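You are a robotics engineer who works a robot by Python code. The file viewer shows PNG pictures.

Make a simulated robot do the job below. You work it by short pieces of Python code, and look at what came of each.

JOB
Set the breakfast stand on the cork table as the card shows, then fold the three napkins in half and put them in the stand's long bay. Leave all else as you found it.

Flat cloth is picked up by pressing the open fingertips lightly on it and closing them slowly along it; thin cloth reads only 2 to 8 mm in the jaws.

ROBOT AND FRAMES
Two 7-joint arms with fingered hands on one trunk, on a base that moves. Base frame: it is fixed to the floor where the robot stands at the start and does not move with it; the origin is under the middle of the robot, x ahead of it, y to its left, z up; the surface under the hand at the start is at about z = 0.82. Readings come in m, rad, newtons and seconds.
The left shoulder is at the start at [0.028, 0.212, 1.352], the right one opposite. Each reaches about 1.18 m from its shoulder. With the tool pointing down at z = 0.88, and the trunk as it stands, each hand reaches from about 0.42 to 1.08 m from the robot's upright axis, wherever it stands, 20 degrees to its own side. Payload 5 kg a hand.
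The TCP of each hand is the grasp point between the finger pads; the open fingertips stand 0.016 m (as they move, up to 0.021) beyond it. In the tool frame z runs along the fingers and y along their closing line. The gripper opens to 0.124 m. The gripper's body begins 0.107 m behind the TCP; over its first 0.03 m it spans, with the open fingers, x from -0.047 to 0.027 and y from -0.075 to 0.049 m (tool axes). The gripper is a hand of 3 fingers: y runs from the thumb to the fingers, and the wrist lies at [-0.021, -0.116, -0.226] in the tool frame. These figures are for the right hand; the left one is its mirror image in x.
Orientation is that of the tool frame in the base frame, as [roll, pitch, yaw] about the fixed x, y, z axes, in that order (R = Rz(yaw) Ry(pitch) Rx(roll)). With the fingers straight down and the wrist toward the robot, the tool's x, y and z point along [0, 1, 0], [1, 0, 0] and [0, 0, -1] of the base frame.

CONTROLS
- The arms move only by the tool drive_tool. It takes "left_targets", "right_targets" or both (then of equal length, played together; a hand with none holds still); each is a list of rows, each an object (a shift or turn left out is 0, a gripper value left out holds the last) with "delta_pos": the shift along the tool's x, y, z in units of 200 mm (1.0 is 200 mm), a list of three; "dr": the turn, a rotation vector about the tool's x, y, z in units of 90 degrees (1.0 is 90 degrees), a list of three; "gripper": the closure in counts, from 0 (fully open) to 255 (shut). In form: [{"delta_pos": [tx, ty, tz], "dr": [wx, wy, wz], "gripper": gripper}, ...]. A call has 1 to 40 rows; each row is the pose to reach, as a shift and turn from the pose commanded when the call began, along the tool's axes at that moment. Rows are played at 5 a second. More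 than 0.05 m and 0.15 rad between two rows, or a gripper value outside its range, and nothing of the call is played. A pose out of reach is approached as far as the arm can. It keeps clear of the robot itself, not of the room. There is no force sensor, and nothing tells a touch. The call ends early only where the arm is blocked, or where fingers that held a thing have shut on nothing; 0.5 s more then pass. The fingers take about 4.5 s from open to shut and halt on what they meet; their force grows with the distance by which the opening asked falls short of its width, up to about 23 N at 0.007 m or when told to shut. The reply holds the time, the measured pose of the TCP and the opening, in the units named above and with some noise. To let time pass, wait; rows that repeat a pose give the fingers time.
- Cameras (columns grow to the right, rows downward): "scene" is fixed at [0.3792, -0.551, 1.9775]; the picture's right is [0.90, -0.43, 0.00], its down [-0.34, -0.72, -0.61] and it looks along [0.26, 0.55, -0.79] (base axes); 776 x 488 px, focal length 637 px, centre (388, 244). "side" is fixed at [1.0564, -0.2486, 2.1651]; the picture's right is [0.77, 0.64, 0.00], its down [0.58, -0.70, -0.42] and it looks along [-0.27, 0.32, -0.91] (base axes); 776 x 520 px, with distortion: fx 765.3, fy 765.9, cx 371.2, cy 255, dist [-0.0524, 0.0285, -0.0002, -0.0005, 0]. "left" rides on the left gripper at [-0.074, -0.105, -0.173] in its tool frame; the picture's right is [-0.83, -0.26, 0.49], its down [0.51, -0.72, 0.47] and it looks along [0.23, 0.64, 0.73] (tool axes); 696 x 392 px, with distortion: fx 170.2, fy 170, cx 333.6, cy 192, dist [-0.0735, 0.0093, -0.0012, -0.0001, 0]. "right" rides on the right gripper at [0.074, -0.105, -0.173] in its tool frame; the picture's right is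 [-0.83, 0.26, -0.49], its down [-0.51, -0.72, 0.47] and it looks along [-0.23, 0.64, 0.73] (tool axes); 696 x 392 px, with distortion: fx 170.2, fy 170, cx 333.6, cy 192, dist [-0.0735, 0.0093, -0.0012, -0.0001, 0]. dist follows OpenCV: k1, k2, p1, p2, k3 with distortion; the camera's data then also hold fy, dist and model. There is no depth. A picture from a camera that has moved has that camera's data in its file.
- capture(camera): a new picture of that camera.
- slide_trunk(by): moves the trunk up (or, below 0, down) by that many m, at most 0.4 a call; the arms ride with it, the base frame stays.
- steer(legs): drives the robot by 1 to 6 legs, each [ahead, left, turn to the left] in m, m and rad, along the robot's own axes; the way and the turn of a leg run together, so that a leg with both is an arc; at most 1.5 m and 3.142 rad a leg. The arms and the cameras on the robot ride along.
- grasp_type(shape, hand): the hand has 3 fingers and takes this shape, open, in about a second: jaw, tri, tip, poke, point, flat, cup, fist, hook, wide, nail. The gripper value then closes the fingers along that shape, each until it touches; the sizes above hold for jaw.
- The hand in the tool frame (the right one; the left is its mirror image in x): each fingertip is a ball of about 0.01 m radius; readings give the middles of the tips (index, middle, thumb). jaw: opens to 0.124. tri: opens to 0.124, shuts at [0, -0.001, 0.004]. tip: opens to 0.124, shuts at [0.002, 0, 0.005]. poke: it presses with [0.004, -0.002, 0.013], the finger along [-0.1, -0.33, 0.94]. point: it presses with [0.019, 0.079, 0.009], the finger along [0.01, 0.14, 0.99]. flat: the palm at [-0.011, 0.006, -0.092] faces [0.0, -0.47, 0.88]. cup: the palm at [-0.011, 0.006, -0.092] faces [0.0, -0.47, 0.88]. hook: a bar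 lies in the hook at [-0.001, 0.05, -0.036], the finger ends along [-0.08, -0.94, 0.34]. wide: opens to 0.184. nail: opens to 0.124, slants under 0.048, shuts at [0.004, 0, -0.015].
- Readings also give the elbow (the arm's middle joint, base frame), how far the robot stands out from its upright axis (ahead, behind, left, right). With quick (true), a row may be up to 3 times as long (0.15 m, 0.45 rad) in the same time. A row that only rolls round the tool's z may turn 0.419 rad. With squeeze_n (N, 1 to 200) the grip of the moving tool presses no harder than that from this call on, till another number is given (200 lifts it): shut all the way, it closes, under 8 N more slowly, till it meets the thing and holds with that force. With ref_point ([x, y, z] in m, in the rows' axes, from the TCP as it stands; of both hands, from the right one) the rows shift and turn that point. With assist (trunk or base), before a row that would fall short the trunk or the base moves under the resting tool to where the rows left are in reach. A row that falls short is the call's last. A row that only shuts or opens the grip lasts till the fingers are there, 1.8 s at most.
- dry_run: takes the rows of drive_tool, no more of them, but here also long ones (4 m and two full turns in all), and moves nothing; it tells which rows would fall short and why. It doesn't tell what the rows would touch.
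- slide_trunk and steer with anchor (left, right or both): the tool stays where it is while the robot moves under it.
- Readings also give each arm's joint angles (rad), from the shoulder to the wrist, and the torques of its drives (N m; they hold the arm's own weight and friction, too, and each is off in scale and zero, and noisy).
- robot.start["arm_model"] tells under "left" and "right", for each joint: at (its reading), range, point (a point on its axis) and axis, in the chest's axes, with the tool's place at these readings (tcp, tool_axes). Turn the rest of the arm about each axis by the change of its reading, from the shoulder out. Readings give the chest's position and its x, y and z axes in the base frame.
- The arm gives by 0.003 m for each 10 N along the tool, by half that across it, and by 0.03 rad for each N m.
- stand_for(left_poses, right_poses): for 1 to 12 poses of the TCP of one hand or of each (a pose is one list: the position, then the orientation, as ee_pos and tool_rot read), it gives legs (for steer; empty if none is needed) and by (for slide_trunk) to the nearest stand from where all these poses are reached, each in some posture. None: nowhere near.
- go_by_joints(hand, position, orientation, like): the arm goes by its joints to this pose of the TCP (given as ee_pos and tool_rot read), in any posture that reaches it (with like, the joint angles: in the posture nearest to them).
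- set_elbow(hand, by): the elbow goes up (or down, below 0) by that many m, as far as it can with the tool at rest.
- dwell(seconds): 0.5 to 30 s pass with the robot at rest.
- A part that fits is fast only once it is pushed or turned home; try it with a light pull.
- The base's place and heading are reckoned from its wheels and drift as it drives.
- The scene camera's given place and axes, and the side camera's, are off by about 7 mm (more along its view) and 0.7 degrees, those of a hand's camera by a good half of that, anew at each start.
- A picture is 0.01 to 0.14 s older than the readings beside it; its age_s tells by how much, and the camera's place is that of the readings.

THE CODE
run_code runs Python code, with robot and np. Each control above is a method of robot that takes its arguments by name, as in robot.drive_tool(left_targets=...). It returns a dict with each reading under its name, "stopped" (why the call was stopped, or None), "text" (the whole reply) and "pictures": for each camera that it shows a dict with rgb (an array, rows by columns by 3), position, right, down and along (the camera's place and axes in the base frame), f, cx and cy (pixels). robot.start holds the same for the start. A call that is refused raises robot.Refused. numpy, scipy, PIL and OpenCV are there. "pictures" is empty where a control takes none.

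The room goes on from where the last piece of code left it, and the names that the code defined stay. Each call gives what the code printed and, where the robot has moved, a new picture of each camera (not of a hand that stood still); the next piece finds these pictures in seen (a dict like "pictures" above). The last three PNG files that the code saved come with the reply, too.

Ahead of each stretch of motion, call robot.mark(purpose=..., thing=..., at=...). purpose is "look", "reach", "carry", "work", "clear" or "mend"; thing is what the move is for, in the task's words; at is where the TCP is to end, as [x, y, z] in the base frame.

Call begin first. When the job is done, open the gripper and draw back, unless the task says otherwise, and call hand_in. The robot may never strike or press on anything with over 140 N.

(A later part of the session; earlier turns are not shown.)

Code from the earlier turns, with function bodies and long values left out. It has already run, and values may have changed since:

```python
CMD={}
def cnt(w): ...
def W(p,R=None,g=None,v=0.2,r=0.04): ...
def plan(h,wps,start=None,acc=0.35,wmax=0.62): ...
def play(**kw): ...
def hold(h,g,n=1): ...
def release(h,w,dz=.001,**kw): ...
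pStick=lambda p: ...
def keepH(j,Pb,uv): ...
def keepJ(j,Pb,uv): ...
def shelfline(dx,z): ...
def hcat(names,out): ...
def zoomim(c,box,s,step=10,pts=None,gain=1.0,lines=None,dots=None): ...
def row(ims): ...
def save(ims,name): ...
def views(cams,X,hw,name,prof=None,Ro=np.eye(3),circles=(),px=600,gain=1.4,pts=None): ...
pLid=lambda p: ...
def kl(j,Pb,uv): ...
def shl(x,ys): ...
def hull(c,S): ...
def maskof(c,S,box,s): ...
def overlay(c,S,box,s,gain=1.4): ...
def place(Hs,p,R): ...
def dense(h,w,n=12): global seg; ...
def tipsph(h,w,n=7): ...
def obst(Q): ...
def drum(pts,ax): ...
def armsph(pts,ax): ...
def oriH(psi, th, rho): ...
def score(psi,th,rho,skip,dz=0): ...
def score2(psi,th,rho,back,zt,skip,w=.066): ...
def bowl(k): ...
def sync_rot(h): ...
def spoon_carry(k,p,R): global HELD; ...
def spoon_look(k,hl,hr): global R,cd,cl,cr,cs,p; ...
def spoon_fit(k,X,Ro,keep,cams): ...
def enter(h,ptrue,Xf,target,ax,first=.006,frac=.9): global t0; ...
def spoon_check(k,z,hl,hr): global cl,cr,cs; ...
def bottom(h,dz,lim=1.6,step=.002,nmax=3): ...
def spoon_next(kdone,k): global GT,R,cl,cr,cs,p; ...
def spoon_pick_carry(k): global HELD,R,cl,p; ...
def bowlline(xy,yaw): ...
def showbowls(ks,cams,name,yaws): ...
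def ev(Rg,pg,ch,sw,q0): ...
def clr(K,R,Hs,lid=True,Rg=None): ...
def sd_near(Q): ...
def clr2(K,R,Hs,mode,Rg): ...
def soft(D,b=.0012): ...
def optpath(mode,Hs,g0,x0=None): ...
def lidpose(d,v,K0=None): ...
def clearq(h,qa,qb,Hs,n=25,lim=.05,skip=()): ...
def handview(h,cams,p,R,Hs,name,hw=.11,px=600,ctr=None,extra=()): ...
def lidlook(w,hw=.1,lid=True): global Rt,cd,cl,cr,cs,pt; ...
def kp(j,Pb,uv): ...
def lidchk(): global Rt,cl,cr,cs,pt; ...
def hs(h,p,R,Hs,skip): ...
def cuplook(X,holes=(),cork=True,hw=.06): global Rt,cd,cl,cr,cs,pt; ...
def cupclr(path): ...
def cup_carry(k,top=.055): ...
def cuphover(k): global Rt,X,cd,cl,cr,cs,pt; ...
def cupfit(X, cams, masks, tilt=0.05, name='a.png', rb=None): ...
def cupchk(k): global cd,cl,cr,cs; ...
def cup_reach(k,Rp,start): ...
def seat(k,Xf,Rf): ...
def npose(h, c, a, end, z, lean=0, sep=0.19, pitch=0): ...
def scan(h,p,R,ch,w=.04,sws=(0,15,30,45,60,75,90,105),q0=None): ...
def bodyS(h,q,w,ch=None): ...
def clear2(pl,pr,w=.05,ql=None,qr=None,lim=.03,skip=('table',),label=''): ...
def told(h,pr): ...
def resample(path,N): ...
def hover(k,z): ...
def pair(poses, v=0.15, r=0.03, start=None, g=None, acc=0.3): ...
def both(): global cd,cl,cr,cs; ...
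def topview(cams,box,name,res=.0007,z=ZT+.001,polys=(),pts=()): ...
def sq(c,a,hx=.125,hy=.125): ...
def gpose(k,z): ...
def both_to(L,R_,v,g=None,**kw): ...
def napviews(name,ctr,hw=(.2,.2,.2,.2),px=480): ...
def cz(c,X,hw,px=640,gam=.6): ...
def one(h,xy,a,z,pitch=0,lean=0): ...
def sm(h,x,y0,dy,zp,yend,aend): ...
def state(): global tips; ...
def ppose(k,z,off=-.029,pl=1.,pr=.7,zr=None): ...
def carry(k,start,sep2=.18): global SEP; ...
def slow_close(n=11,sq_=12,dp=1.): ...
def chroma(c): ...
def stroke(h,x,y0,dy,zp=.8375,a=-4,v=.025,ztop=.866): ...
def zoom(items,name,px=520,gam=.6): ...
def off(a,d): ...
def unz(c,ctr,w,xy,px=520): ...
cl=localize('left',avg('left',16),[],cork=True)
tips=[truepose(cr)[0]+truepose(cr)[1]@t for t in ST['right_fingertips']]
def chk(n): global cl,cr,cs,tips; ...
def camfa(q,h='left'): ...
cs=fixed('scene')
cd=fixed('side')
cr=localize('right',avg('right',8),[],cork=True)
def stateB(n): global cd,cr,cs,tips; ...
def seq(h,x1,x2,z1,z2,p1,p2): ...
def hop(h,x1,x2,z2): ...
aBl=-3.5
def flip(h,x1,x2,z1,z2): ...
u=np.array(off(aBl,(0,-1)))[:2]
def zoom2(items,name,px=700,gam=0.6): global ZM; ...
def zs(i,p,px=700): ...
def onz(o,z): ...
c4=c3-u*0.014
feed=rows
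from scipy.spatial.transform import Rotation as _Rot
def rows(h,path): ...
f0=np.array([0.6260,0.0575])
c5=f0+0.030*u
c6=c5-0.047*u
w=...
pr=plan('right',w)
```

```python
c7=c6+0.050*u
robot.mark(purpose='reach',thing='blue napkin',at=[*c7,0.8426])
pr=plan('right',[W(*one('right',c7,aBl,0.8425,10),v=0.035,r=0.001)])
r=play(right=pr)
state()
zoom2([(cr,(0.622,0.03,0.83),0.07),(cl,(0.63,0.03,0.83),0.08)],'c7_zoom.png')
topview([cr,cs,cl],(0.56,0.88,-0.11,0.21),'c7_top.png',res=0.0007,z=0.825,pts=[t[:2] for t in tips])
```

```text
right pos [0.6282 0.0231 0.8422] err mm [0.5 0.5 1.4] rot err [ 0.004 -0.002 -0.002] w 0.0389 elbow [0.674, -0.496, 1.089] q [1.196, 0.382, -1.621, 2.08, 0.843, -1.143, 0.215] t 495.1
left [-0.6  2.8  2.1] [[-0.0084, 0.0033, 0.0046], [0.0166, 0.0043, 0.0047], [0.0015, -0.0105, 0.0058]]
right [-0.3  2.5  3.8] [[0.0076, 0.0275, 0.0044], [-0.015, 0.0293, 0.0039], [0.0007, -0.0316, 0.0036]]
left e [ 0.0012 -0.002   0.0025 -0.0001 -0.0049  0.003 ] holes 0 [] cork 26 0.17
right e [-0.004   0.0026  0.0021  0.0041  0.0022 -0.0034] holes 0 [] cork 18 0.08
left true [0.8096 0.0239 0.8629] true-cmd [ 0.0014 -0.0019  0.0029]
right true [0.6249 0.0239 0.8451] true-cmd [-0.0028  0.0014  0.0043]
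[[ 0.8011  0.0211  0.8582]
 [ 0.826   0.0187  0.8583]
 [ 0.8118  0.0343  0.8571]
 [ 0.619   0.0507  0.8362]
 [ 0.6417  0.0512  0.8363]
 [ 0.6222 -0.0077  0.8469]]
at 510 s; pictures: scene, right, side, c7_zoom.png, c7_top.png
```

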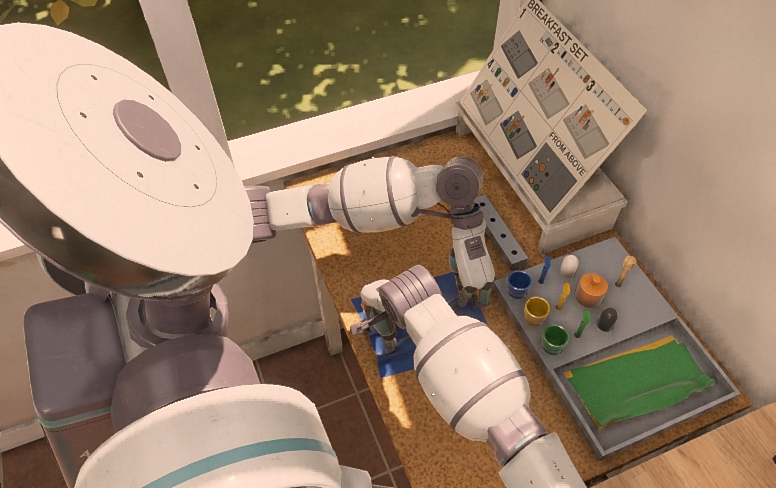

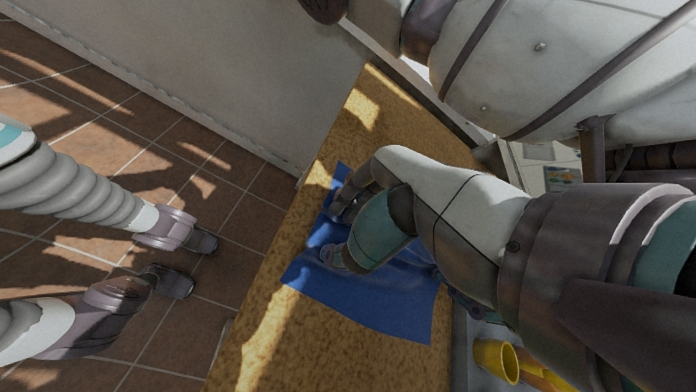

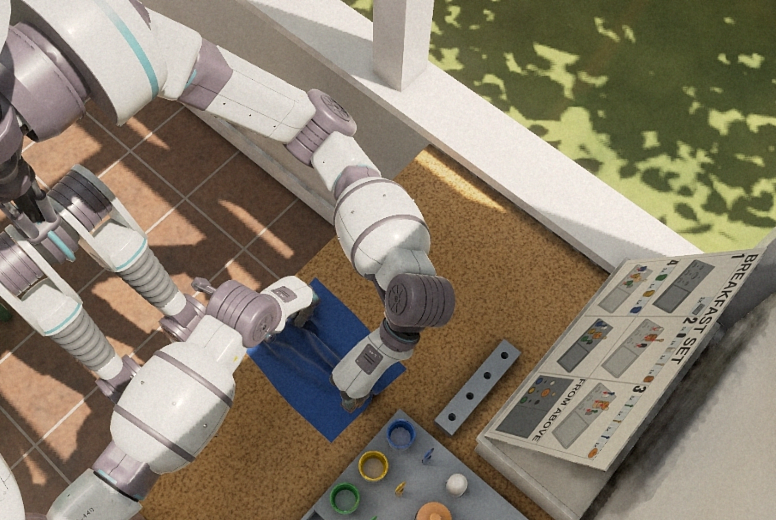

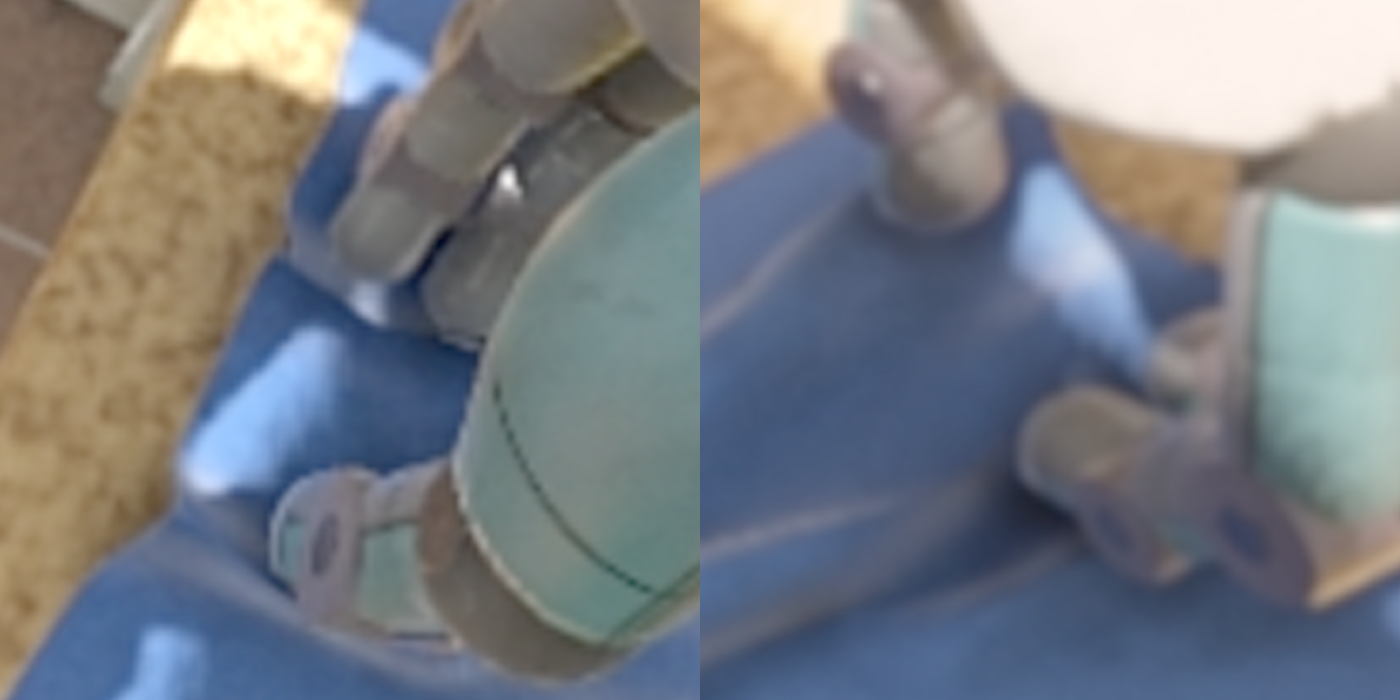

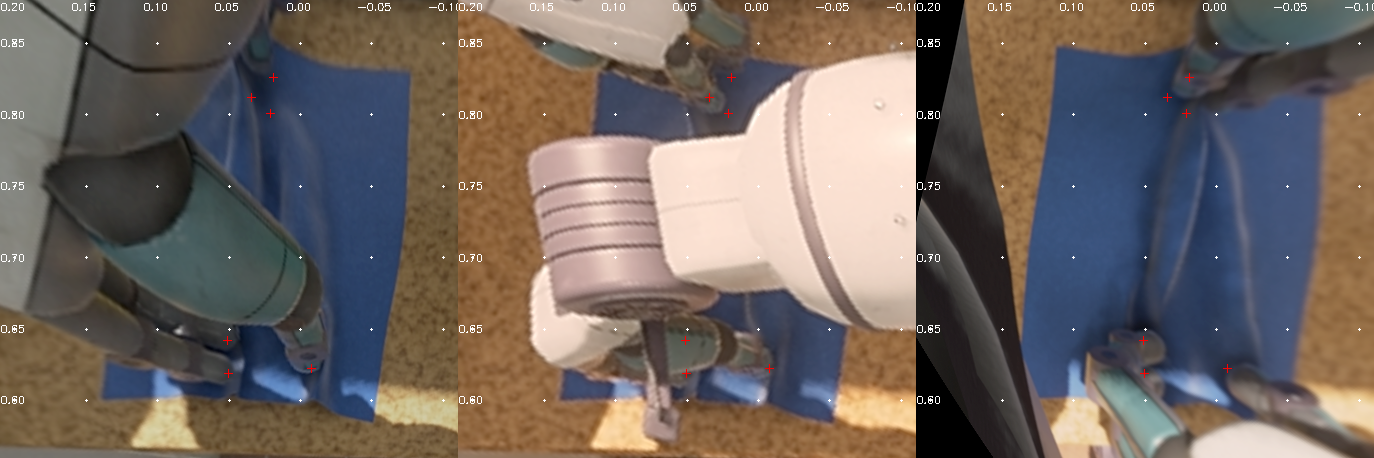

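```python
f1=np.array([0.6300,0.090])
c8=f1+0.035*u
c9=c8-0.046*u
robot.mark(purpose='mend',thing='blue napkin',at=[*c9,0.8436])
w=[W(*one('right',c7-0.004*u,aBl,0.8495,10),g=cnt(0.05),v=0.04,r=0.003),
   W(*one('right',c8+0.002*u,aBl,0.8495,10),v=0.06,r=0.003),
   W(*one('right',c8,aBl,0.8435,10),v=0.03,r=0.0008),
   W(*one('right',c9,aBl,0.8435,10),v=0.04,r=0.001)]
pr=plan('right',w); print(len(pr))
pl=hold('left',None,len(pr))
try: print(clear2(pl,pr,w=0.05))
except Exception as e: print('clear2',e)
```

```text
11
 rows 11 | l sw 41..41 end 41 lim 0.43(j6) | r sw 67..69 end 67 lim 0.43(j4) [('larm-rhand', 0.028, 10)]
(array([ 0.5323,  0.586 , -0.3761,  1.8706,  1.2629, -1.5758, -1.0371]), array([ 1.1987,  0.216 , -1.6136,  1.9413,  0.8525, -1.1657,  0.2323]))
at 510 s; pictures: none, as the robot has not moved
```

```python
r=play(right=pr)
state()
zoom2([(cr,(0.625,0.085,0.83),0.09),(cl,(0.63,0.085,0.83),0.10)],'c8_zoom.png')
topview([cr,cs,cl],(0.56,0.88,-0.11,0.21),'c8_top.png',res=0.0007,z=0.825,pts=[t[:2] for t in tips])
```

```text
right pos [0.6355 0.0972 0.8442] err mm [ 1.1 -1.8  2.4] rot err [ 0.002 -0.002 -0.002] w 0.0484 elbow [0.69, -0.4201, 1.0821] q [1.204, 0.22, -1.613, 1.946, 0.853, -1.166, 0.236] t 516.7
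left [-2.3  4.1  0.7] [[-0.0084, 0.0033, 0.0046], [0.0166, 0.0043, 0.0047], [0.0015, -0.0105, 0.0058]]
right [ 0.8 -5.7  6.9] [[0.0084, 0.0326, 0.0053], [-0.0164, 0.035, 0.0049], [-0.0005, -0.0359, 0.0042]]
left e [ 0.0013 -0.0021  0.0025  0.0003 -0.0051  0.0037] holes 0 [] cork 36 0.11
right e [-0.0036  0.0027  0.0015  0.0027  0.001  -0.0053] holes 0 [] cork 12 0.07
left true [0.8091 0.0241 0.8628] true-cmd [ 0.0009 -0.0017  0.0028]
right true [0.6328 0.1    0.8458] true-cmd [-0.0015  0.001   0.004 ]
[[0.8006 0.0213 0.8581]
 [0.8255 0.0189 0.8582]
 [0.8113 0.0345 0.857 ]
 [0.6266 0.1317 0.835 ]
 [0.6515 0.1325 0.8351]
 [0.6309 0.064  0.8478]]
at 517 s; pictures: scene, right, side, c8_zoom.png, c8_top.png
```

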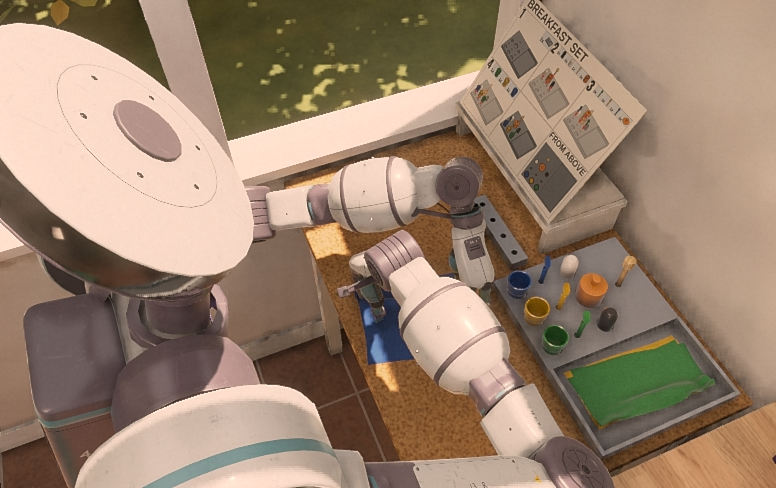

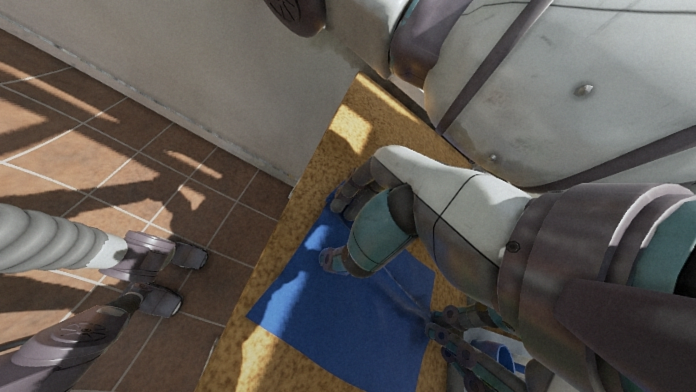

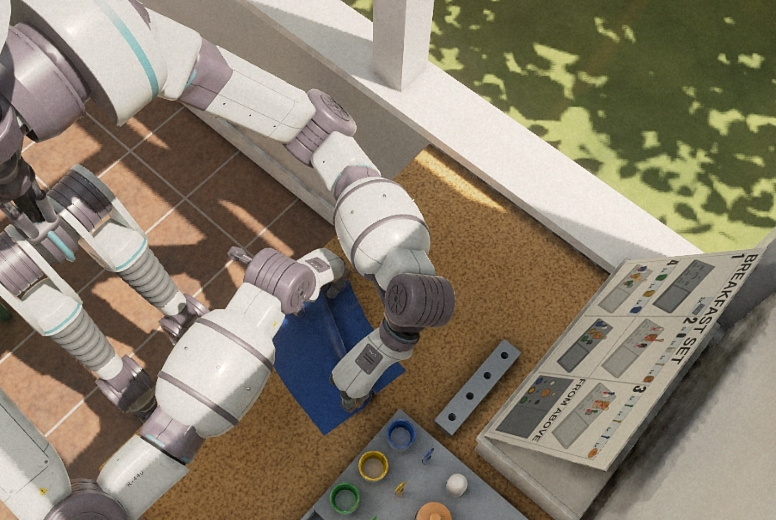

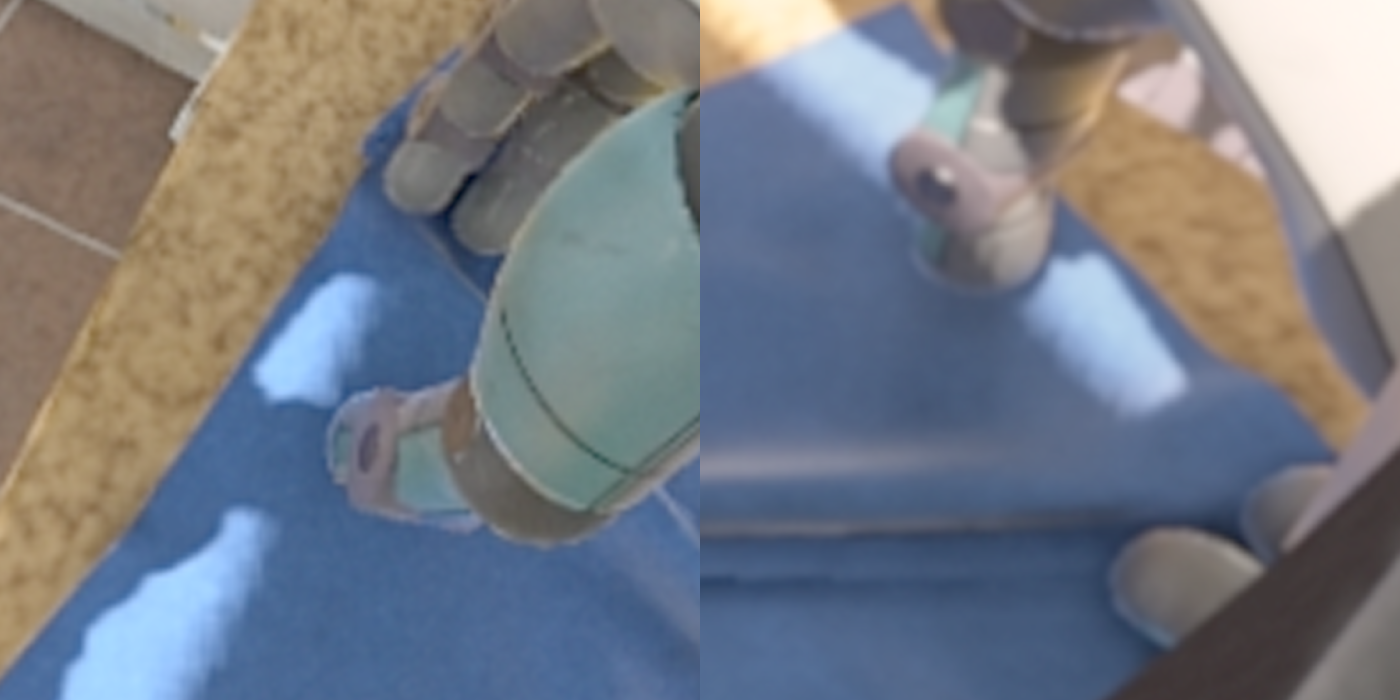

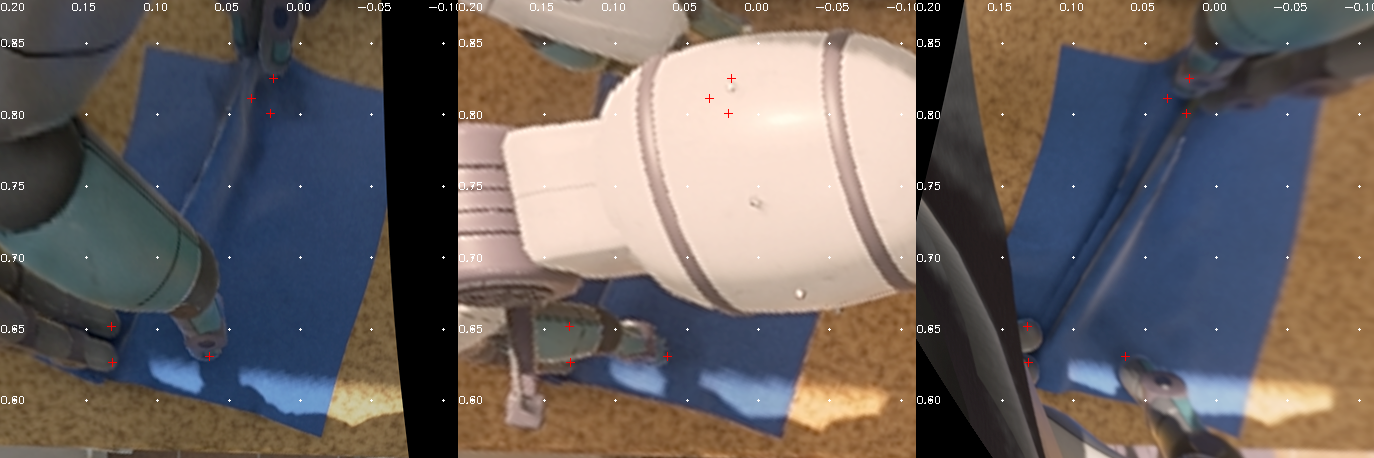

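```python
zoom2([(cr,(0.622,0.125,0.826),0.05),(cl,(0.70,0.09,0.83),0.11)],'c8_zoom2.png',px=760)
zoom2([(cd,(0.70,0.09,0.83),0.14),(cs,(0.63,0.09,0.83),0.12)],'c8_zoom3.png',px=760)
```

```text
at 517 s; pictures: c8_zoom2.png, c8_zoom3.png
```

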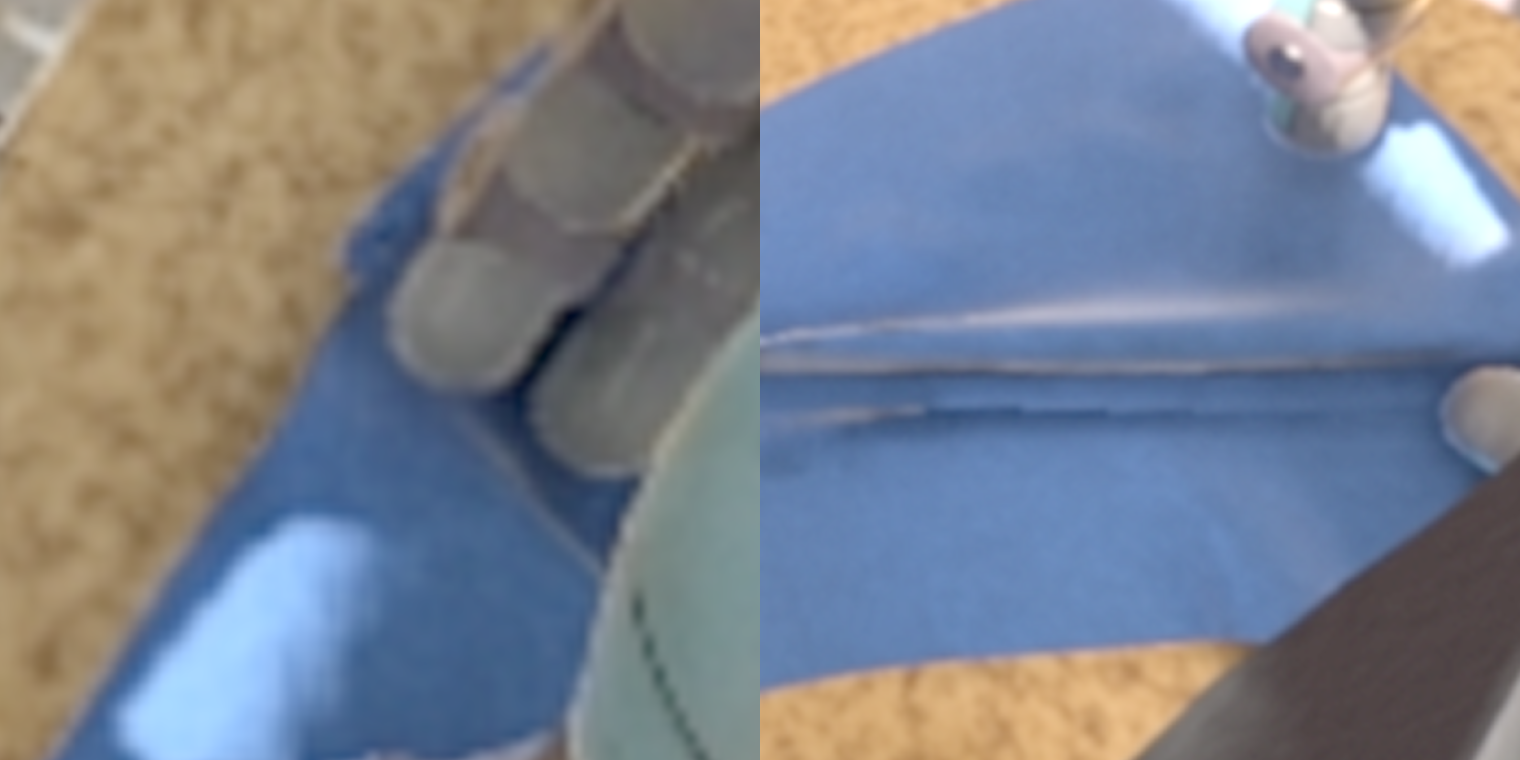

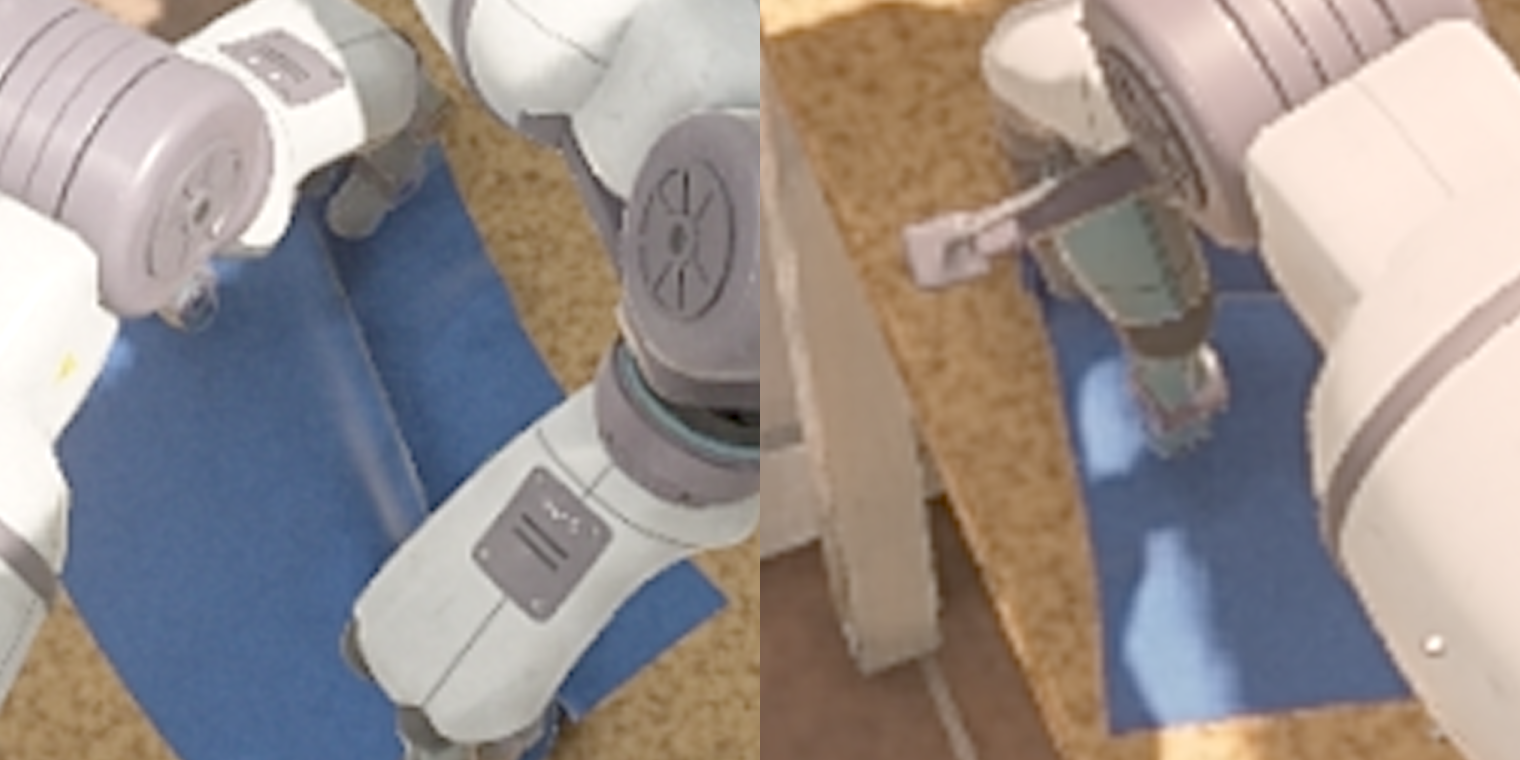

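```python
aR2=-7.0
u2=np.array(off(aR2,(0,-1)))[:2]
tA=np.array([0.606,0.004]); cA=tA-0.036*u2
robot.mark(purpose='mend',thing='blue napkin',at=[*cA,0.856])
w=[W(*one('right',c9+0.004*u,aBl,0.868,9),v=0.06,r=0.008),
   W(*one('right',cA+[0.002,0.008],aR2,0.868,-4),v=0.10,r=0.008),
   W(*one('right',cA,aR2,0.857,-6),v=0.06,r=0.001)]
pr=plan('right',w); print(len(pr))
clear2(hold('left',None,len(pr)),pr,w=0.05)
r=play(right=pr)
state()
zoom2([(cr,(0.62,0.08,0.83),0.11),(cl,(0.66,0.08,0.83),0.13)],'c9_zoom.png')
topview([cr,cd,cl],(0.56,0.88,-0.11,0.21),'c9_top.png',res=0.0007,z=0.825,pts=[t[:2] for t in tips])
```

```text
8
 rows 8 | l sw 41..41 end 41 lim 0.43(j6) | r sw 65..67 end 65 lim 0.35(j4) [('larm-rhand', 0.02, 1)]
right pos [0.6138 0.0374 0.8557] err mm [-0.3 -0.3  0.4] rot err [-0.002  0.004 -0.001] w 0.0515 elbow [0.6269, -0.545, 1.0601] q [1.075, 0.492, -1.569, 2.168, 0.674, -0.909, 0.258] t 519.1
left [-0.2  2.5  1.8] [[-0.0084, 0.0033, 0.0046], [0.0166, 0.0043, 0.0047], [0.0015, -0.0105, 0.0058]]
right [ 1.  -1.5  2.4] [[0.008, 0.0346, 0.0054], [-0.0152, 0.0346, 0.0049], [-0.0005, -0.0359, 0.0042]]
left e [ 0.0013 -0.002   0.0025  0.0001 -0.0047  0.0037] holes 0 [] cork 37 0.11
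right e [-0.0037  0.0024  0.0013  0.0029  0.002  -0.0036] holes 0 [] cork 34 0.11
left true [0.8099 0.0243 0.8628] true-cmd [ 0.0017 -0.0015  0.0028]
right true [0.6111 0.0399 0.8565] true-cmd [-0.003   0.0022  0.0012]
[[0.8014 0.0215 0.8582]
 [0.8263 0.0191 0.8582]
 [0.812  0.0347 0.857 ]
 [0.6076 0.0756 0.8547]
 [0.6306 0.0726 0.8551]
 [0.6071 0.0048 0.8486]]
at 520 s; pictures: scene, right, side, c9_zoom.png, c9_top.png
```

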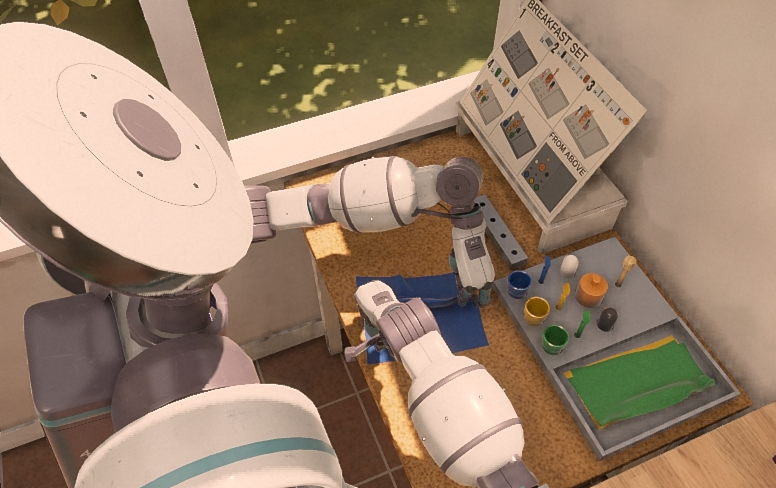

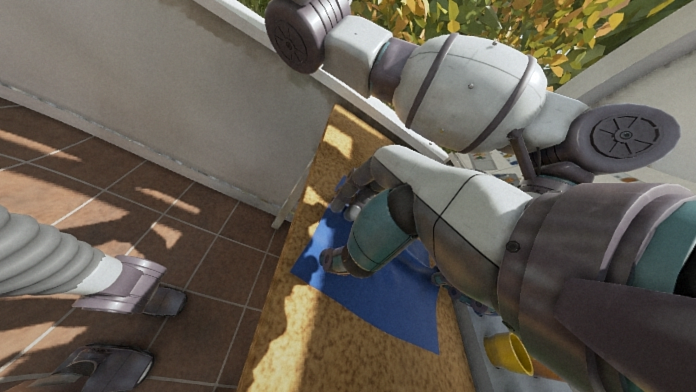

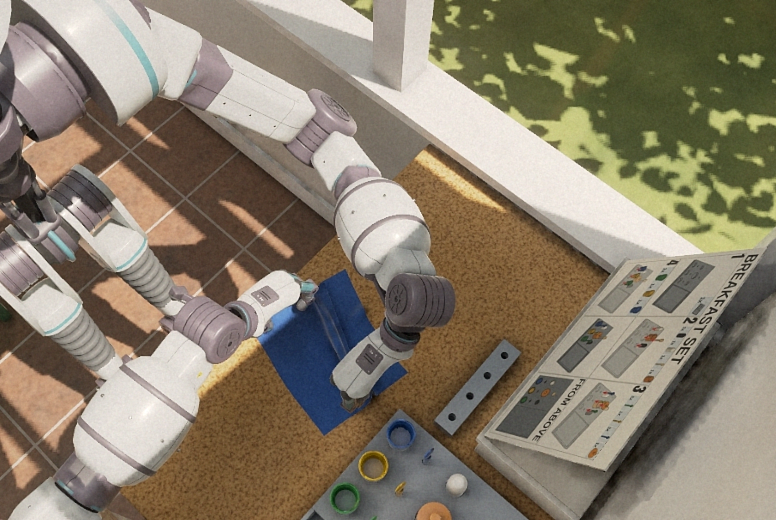

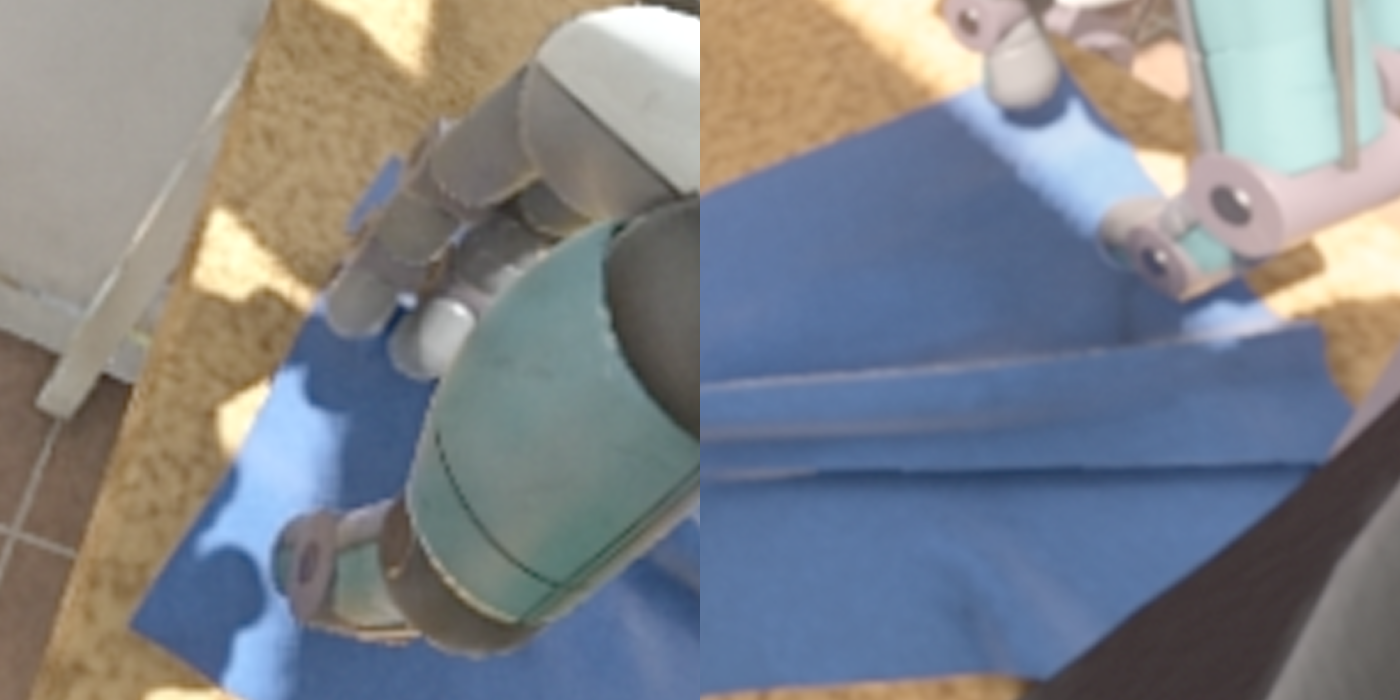

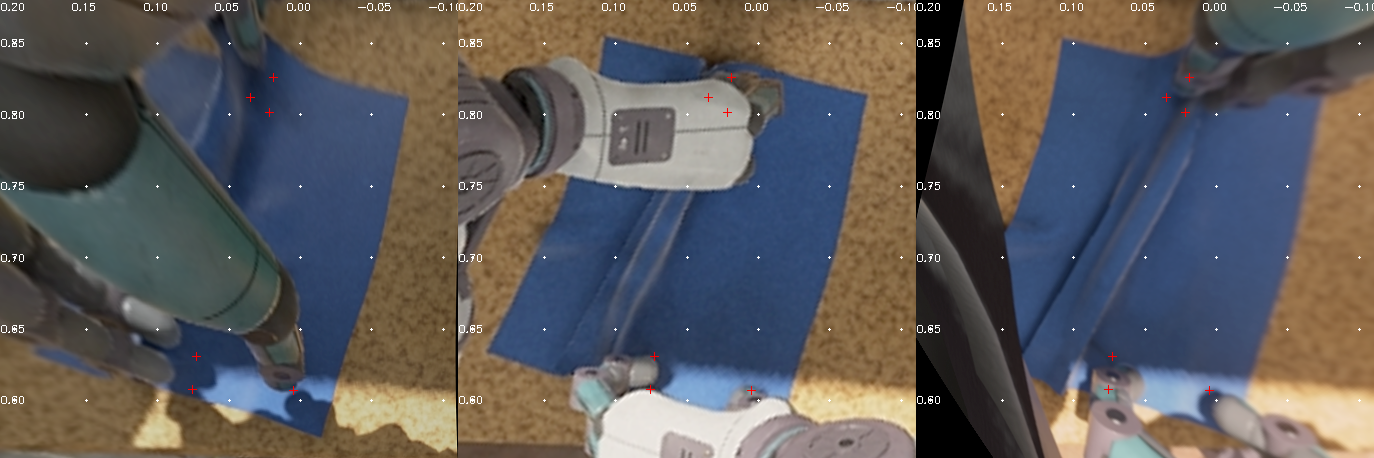

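```python
tB=np.array([0.613,-0.056]); cB=tB-0.036*u
robot.mark(purpose='mend',thing='blue napkin',at=[*cB,0.842])
w=[W(*one('right',cA,aR2,0.842,-6),v=0.035,r=0.001),
   W(*one('right',cB,aBl,0.842,-6),v=0.04,r=0.001)]
pr=plan('right',w); print(len(pr))
clear2(hold('left',None,len(pr)),pr,w=0.05)
r=play(right=pr)
state()
zoom2([(cr,(0.62,0.05,0.83),0.12),(cl,(0.66,0.05,0.83),0.13)],'c10_zoom.png')
topview([cr,cd,cl],(0.56,0.88,-0.11,0.21),'c10_top.png',res=0.0007,z=0.825,pts=[t[:2] for t in tips])
```

```text
11
 rows 11 | l sw 41..41 end 41 lim 0.43(j6) | r sw 65..72 end 72 lim 0.32(j4) []
right pos [ 0.6186 -0.0218  0.8417] err mm [-0.3  0.3  1.4] rot err [-0.003  0.003 -0.002] w 0.0505 elbow [0.6161, -0.6022, 1.092] q [1.119, 0.625, -1.618, 2.192, 0.78, -0.796, 0.12] t 522.2
left [-0.3  2.2  1.1] [[-0.0084, 0.0033, 0.0046], [0.0166, 0.0043, 0.0047], [0.0015, -0.0105, 0.0058]]
right [2.1 1.6 7.6] [[0.008, 0.0346, 0.0054], [-0.0152, 0.0346, 0.0049], [-0.0005, -0.0355, 0.0046]]
left e [ 0.0018 -0.0026  0.0019  0.0008 -0.0057  0.0075] holes 0 [] cork 21 0.17
right e [-0.0046  0.0029  0.0016  0.0052  0.0014 -0.0058] holes 0 [] cork 22 0.1
left true [0.8102 0.0239 0.862 ] true-cmd [ 0.002  -0.0019  0.002 ]
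right true [ 0.615  -0.0189  0.843 ] true-cmd [-0.0039  0.0032  0.0027]
[[ 0.8017  0.021   0.8574]
 [ 0.8266  0.0187  0.8575]
 [ 0.8123  0.0343  0.8562]
 [ 0.6094  0.0166  0.8413]
 [ 0.6325  0.0149  0.8417]
 [ 0.613  -0.0537  0.8347]]
at 522 s; pictures: scene, right, side, c10_zoom.png, c10_top.png
```

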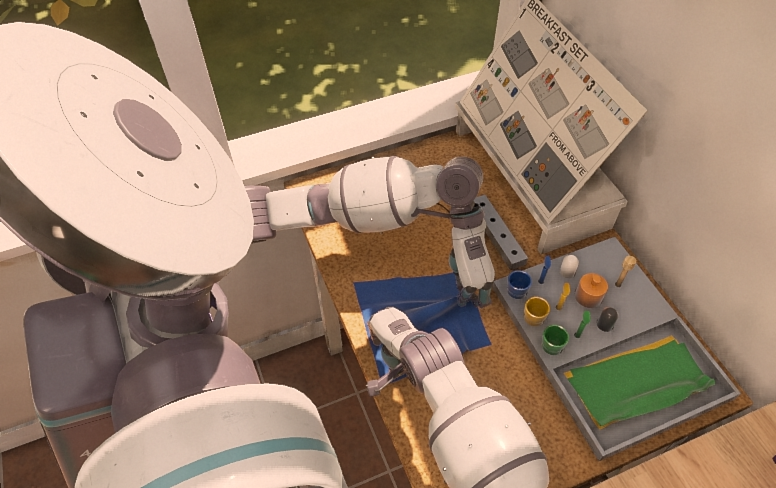

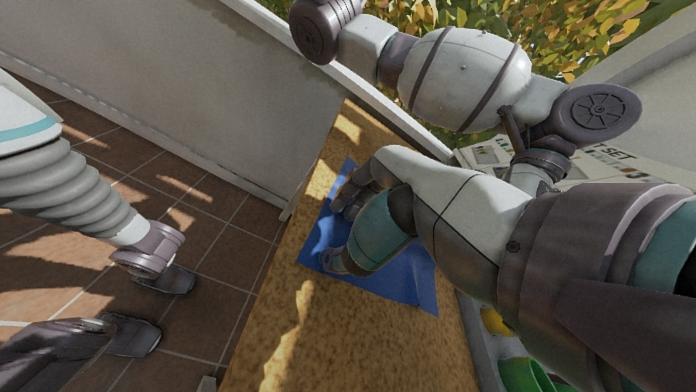

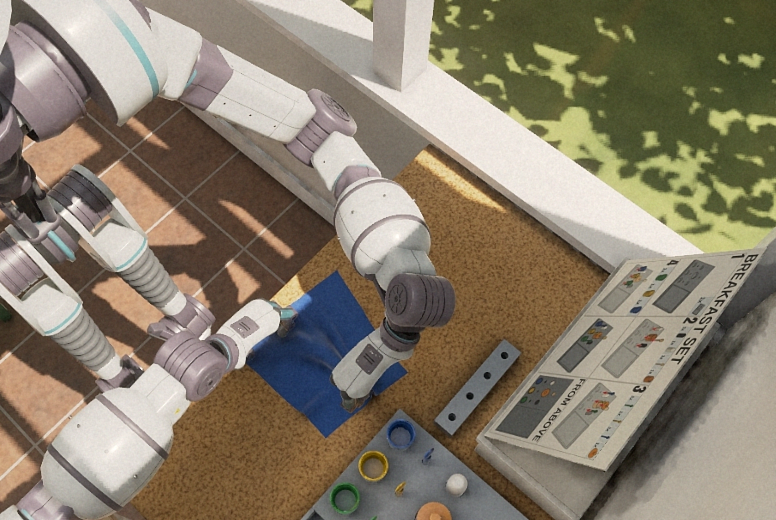

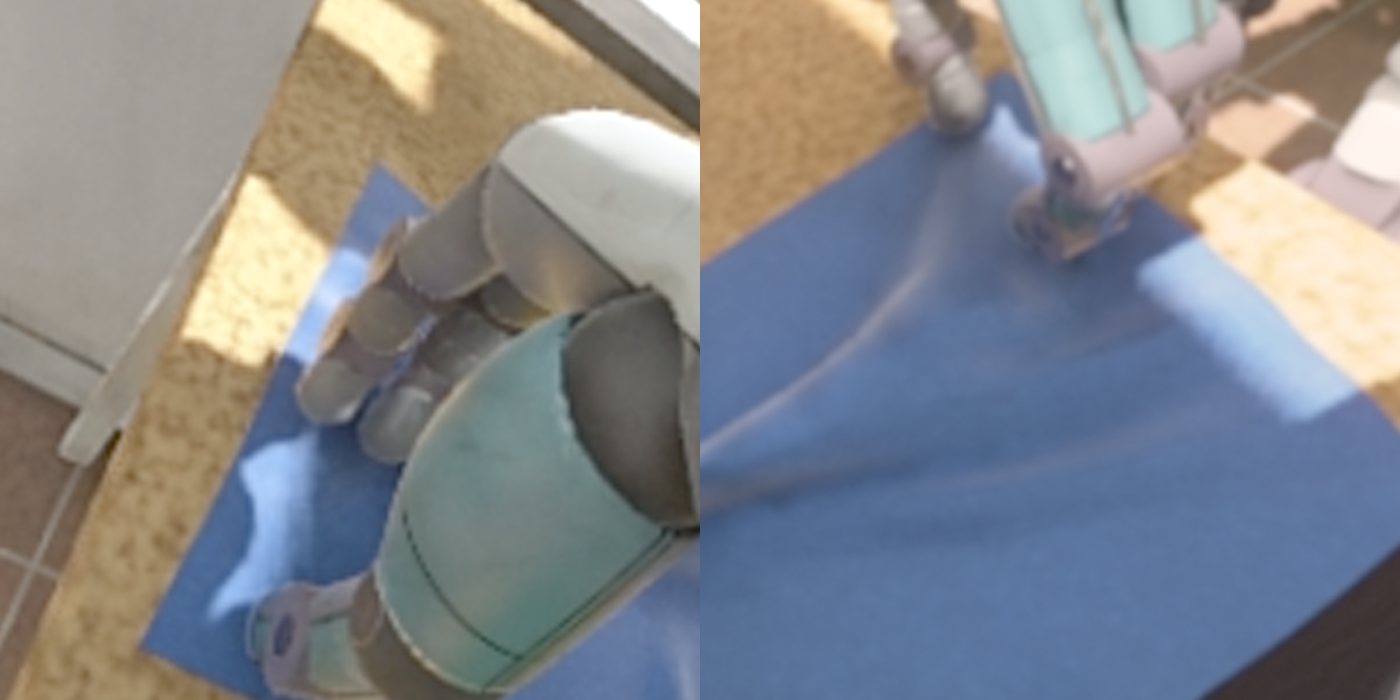

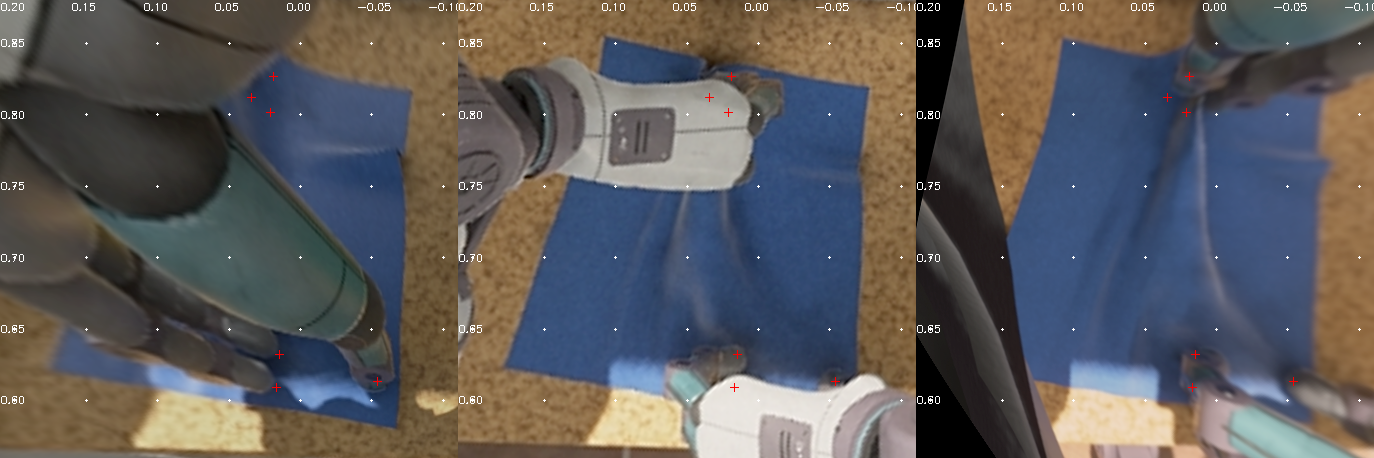

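```python
aR2=-8.0
u2=np.array(off(aR2,(0,-1)))[:2]
tC=np.array([0.6175,0.0075]); cC=tC-0.0355*u2
tD=tC+np.array([0.0025,0.024]); cD=tD-0.0355*u2
robot.mark(purpose='reach',thing='blue napkin',at=[*cD,0.8425])
w=[W(*one('right',cB+[0,0.002],aBl,0.858,-6),v=0.06,r=0.006),
   W(*one('right',cC+[0,-0.002],aR2,0.858,-6),v=0.09,r=0.006),
   W(*one('right',cC,aR2,0.8424,-6),v=0.035,r=0.0008),
   W(*one('right',cD,aR2,0.8424,-6),v=0.035,r=0.001)]
pr=plan('right',w); print(len(pr))
clear2(hold('left',None,len(pr)),pr,w=0.05)
r=play(right=pr)
state()
zoom2([(cr,(0.62,0.06,0.83),0.08),(cl,(0.65,0.06,0.83),0.10)],'c11_zoom.png')
topview([cr,cd,cl],(0.56,0.88,-0.11,0.21),'c11_top.png',res=0.0007,z=0.825,pts=[t[:2] for t in tips])
```

```text
11
 rows 11 | l sw 41..41 end 41 lim 0.43(j6) | r sw 64..73 end 64 lim 0.30(j4) []
right pos [0.6289 0.0642 0.8414] err mm [ 0.3 -0.5  0.7] rot err [-0.004  0.006  0.002] w 0.0498 elbow [0.635, -0.518, 1.0529] q [1.073, 0.429, -1.571, 2.087, 0.674, -0.901, 0.262] t 524.8
left [-0.6  3.4  2.7] [[-0.0084, 0.0033, 0.0046], [0.0166, 0.0043, 0.0047], [0.0015, -0.0105, 0.0058]]
right [ 0.9 -2.2  3.8] [[0.008, 0.0346, 0.0054], [-0.0152, 0.0346, 0.0049], [-0.0005, -0.0355, 0.0046]]
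left e [ 0.0013 -0.002   0.0027  0.0001 -0.0048  0.0034] holes 0 [] cork 26 0.15
right e [-0.0042  0.0024  0.0014  0.0026  0.001  -0.0041] holes 0 [] cork 10 0.06
left true [0.8097 0.0243 0.8628] true-cmd [ 0.0015 -0.0015  0.0028]
right true [0.6253 0.0667 0.8427] true-cmd [-0.0033  0.0021  0.002 ]
[[0.8011 0.0215 0.8581]
 [0.826  0.0191 0.8582]
 [0.8118 0.0347 0.857 ]
 [0.6223 0.1025 0.8408]
 [0.6453 0.0992 0.8411]
 [0.6208 0.0322 0.8345]]
at 525 s; pictures: scene, right, side, c11_zoom.png, c11_top.png
```

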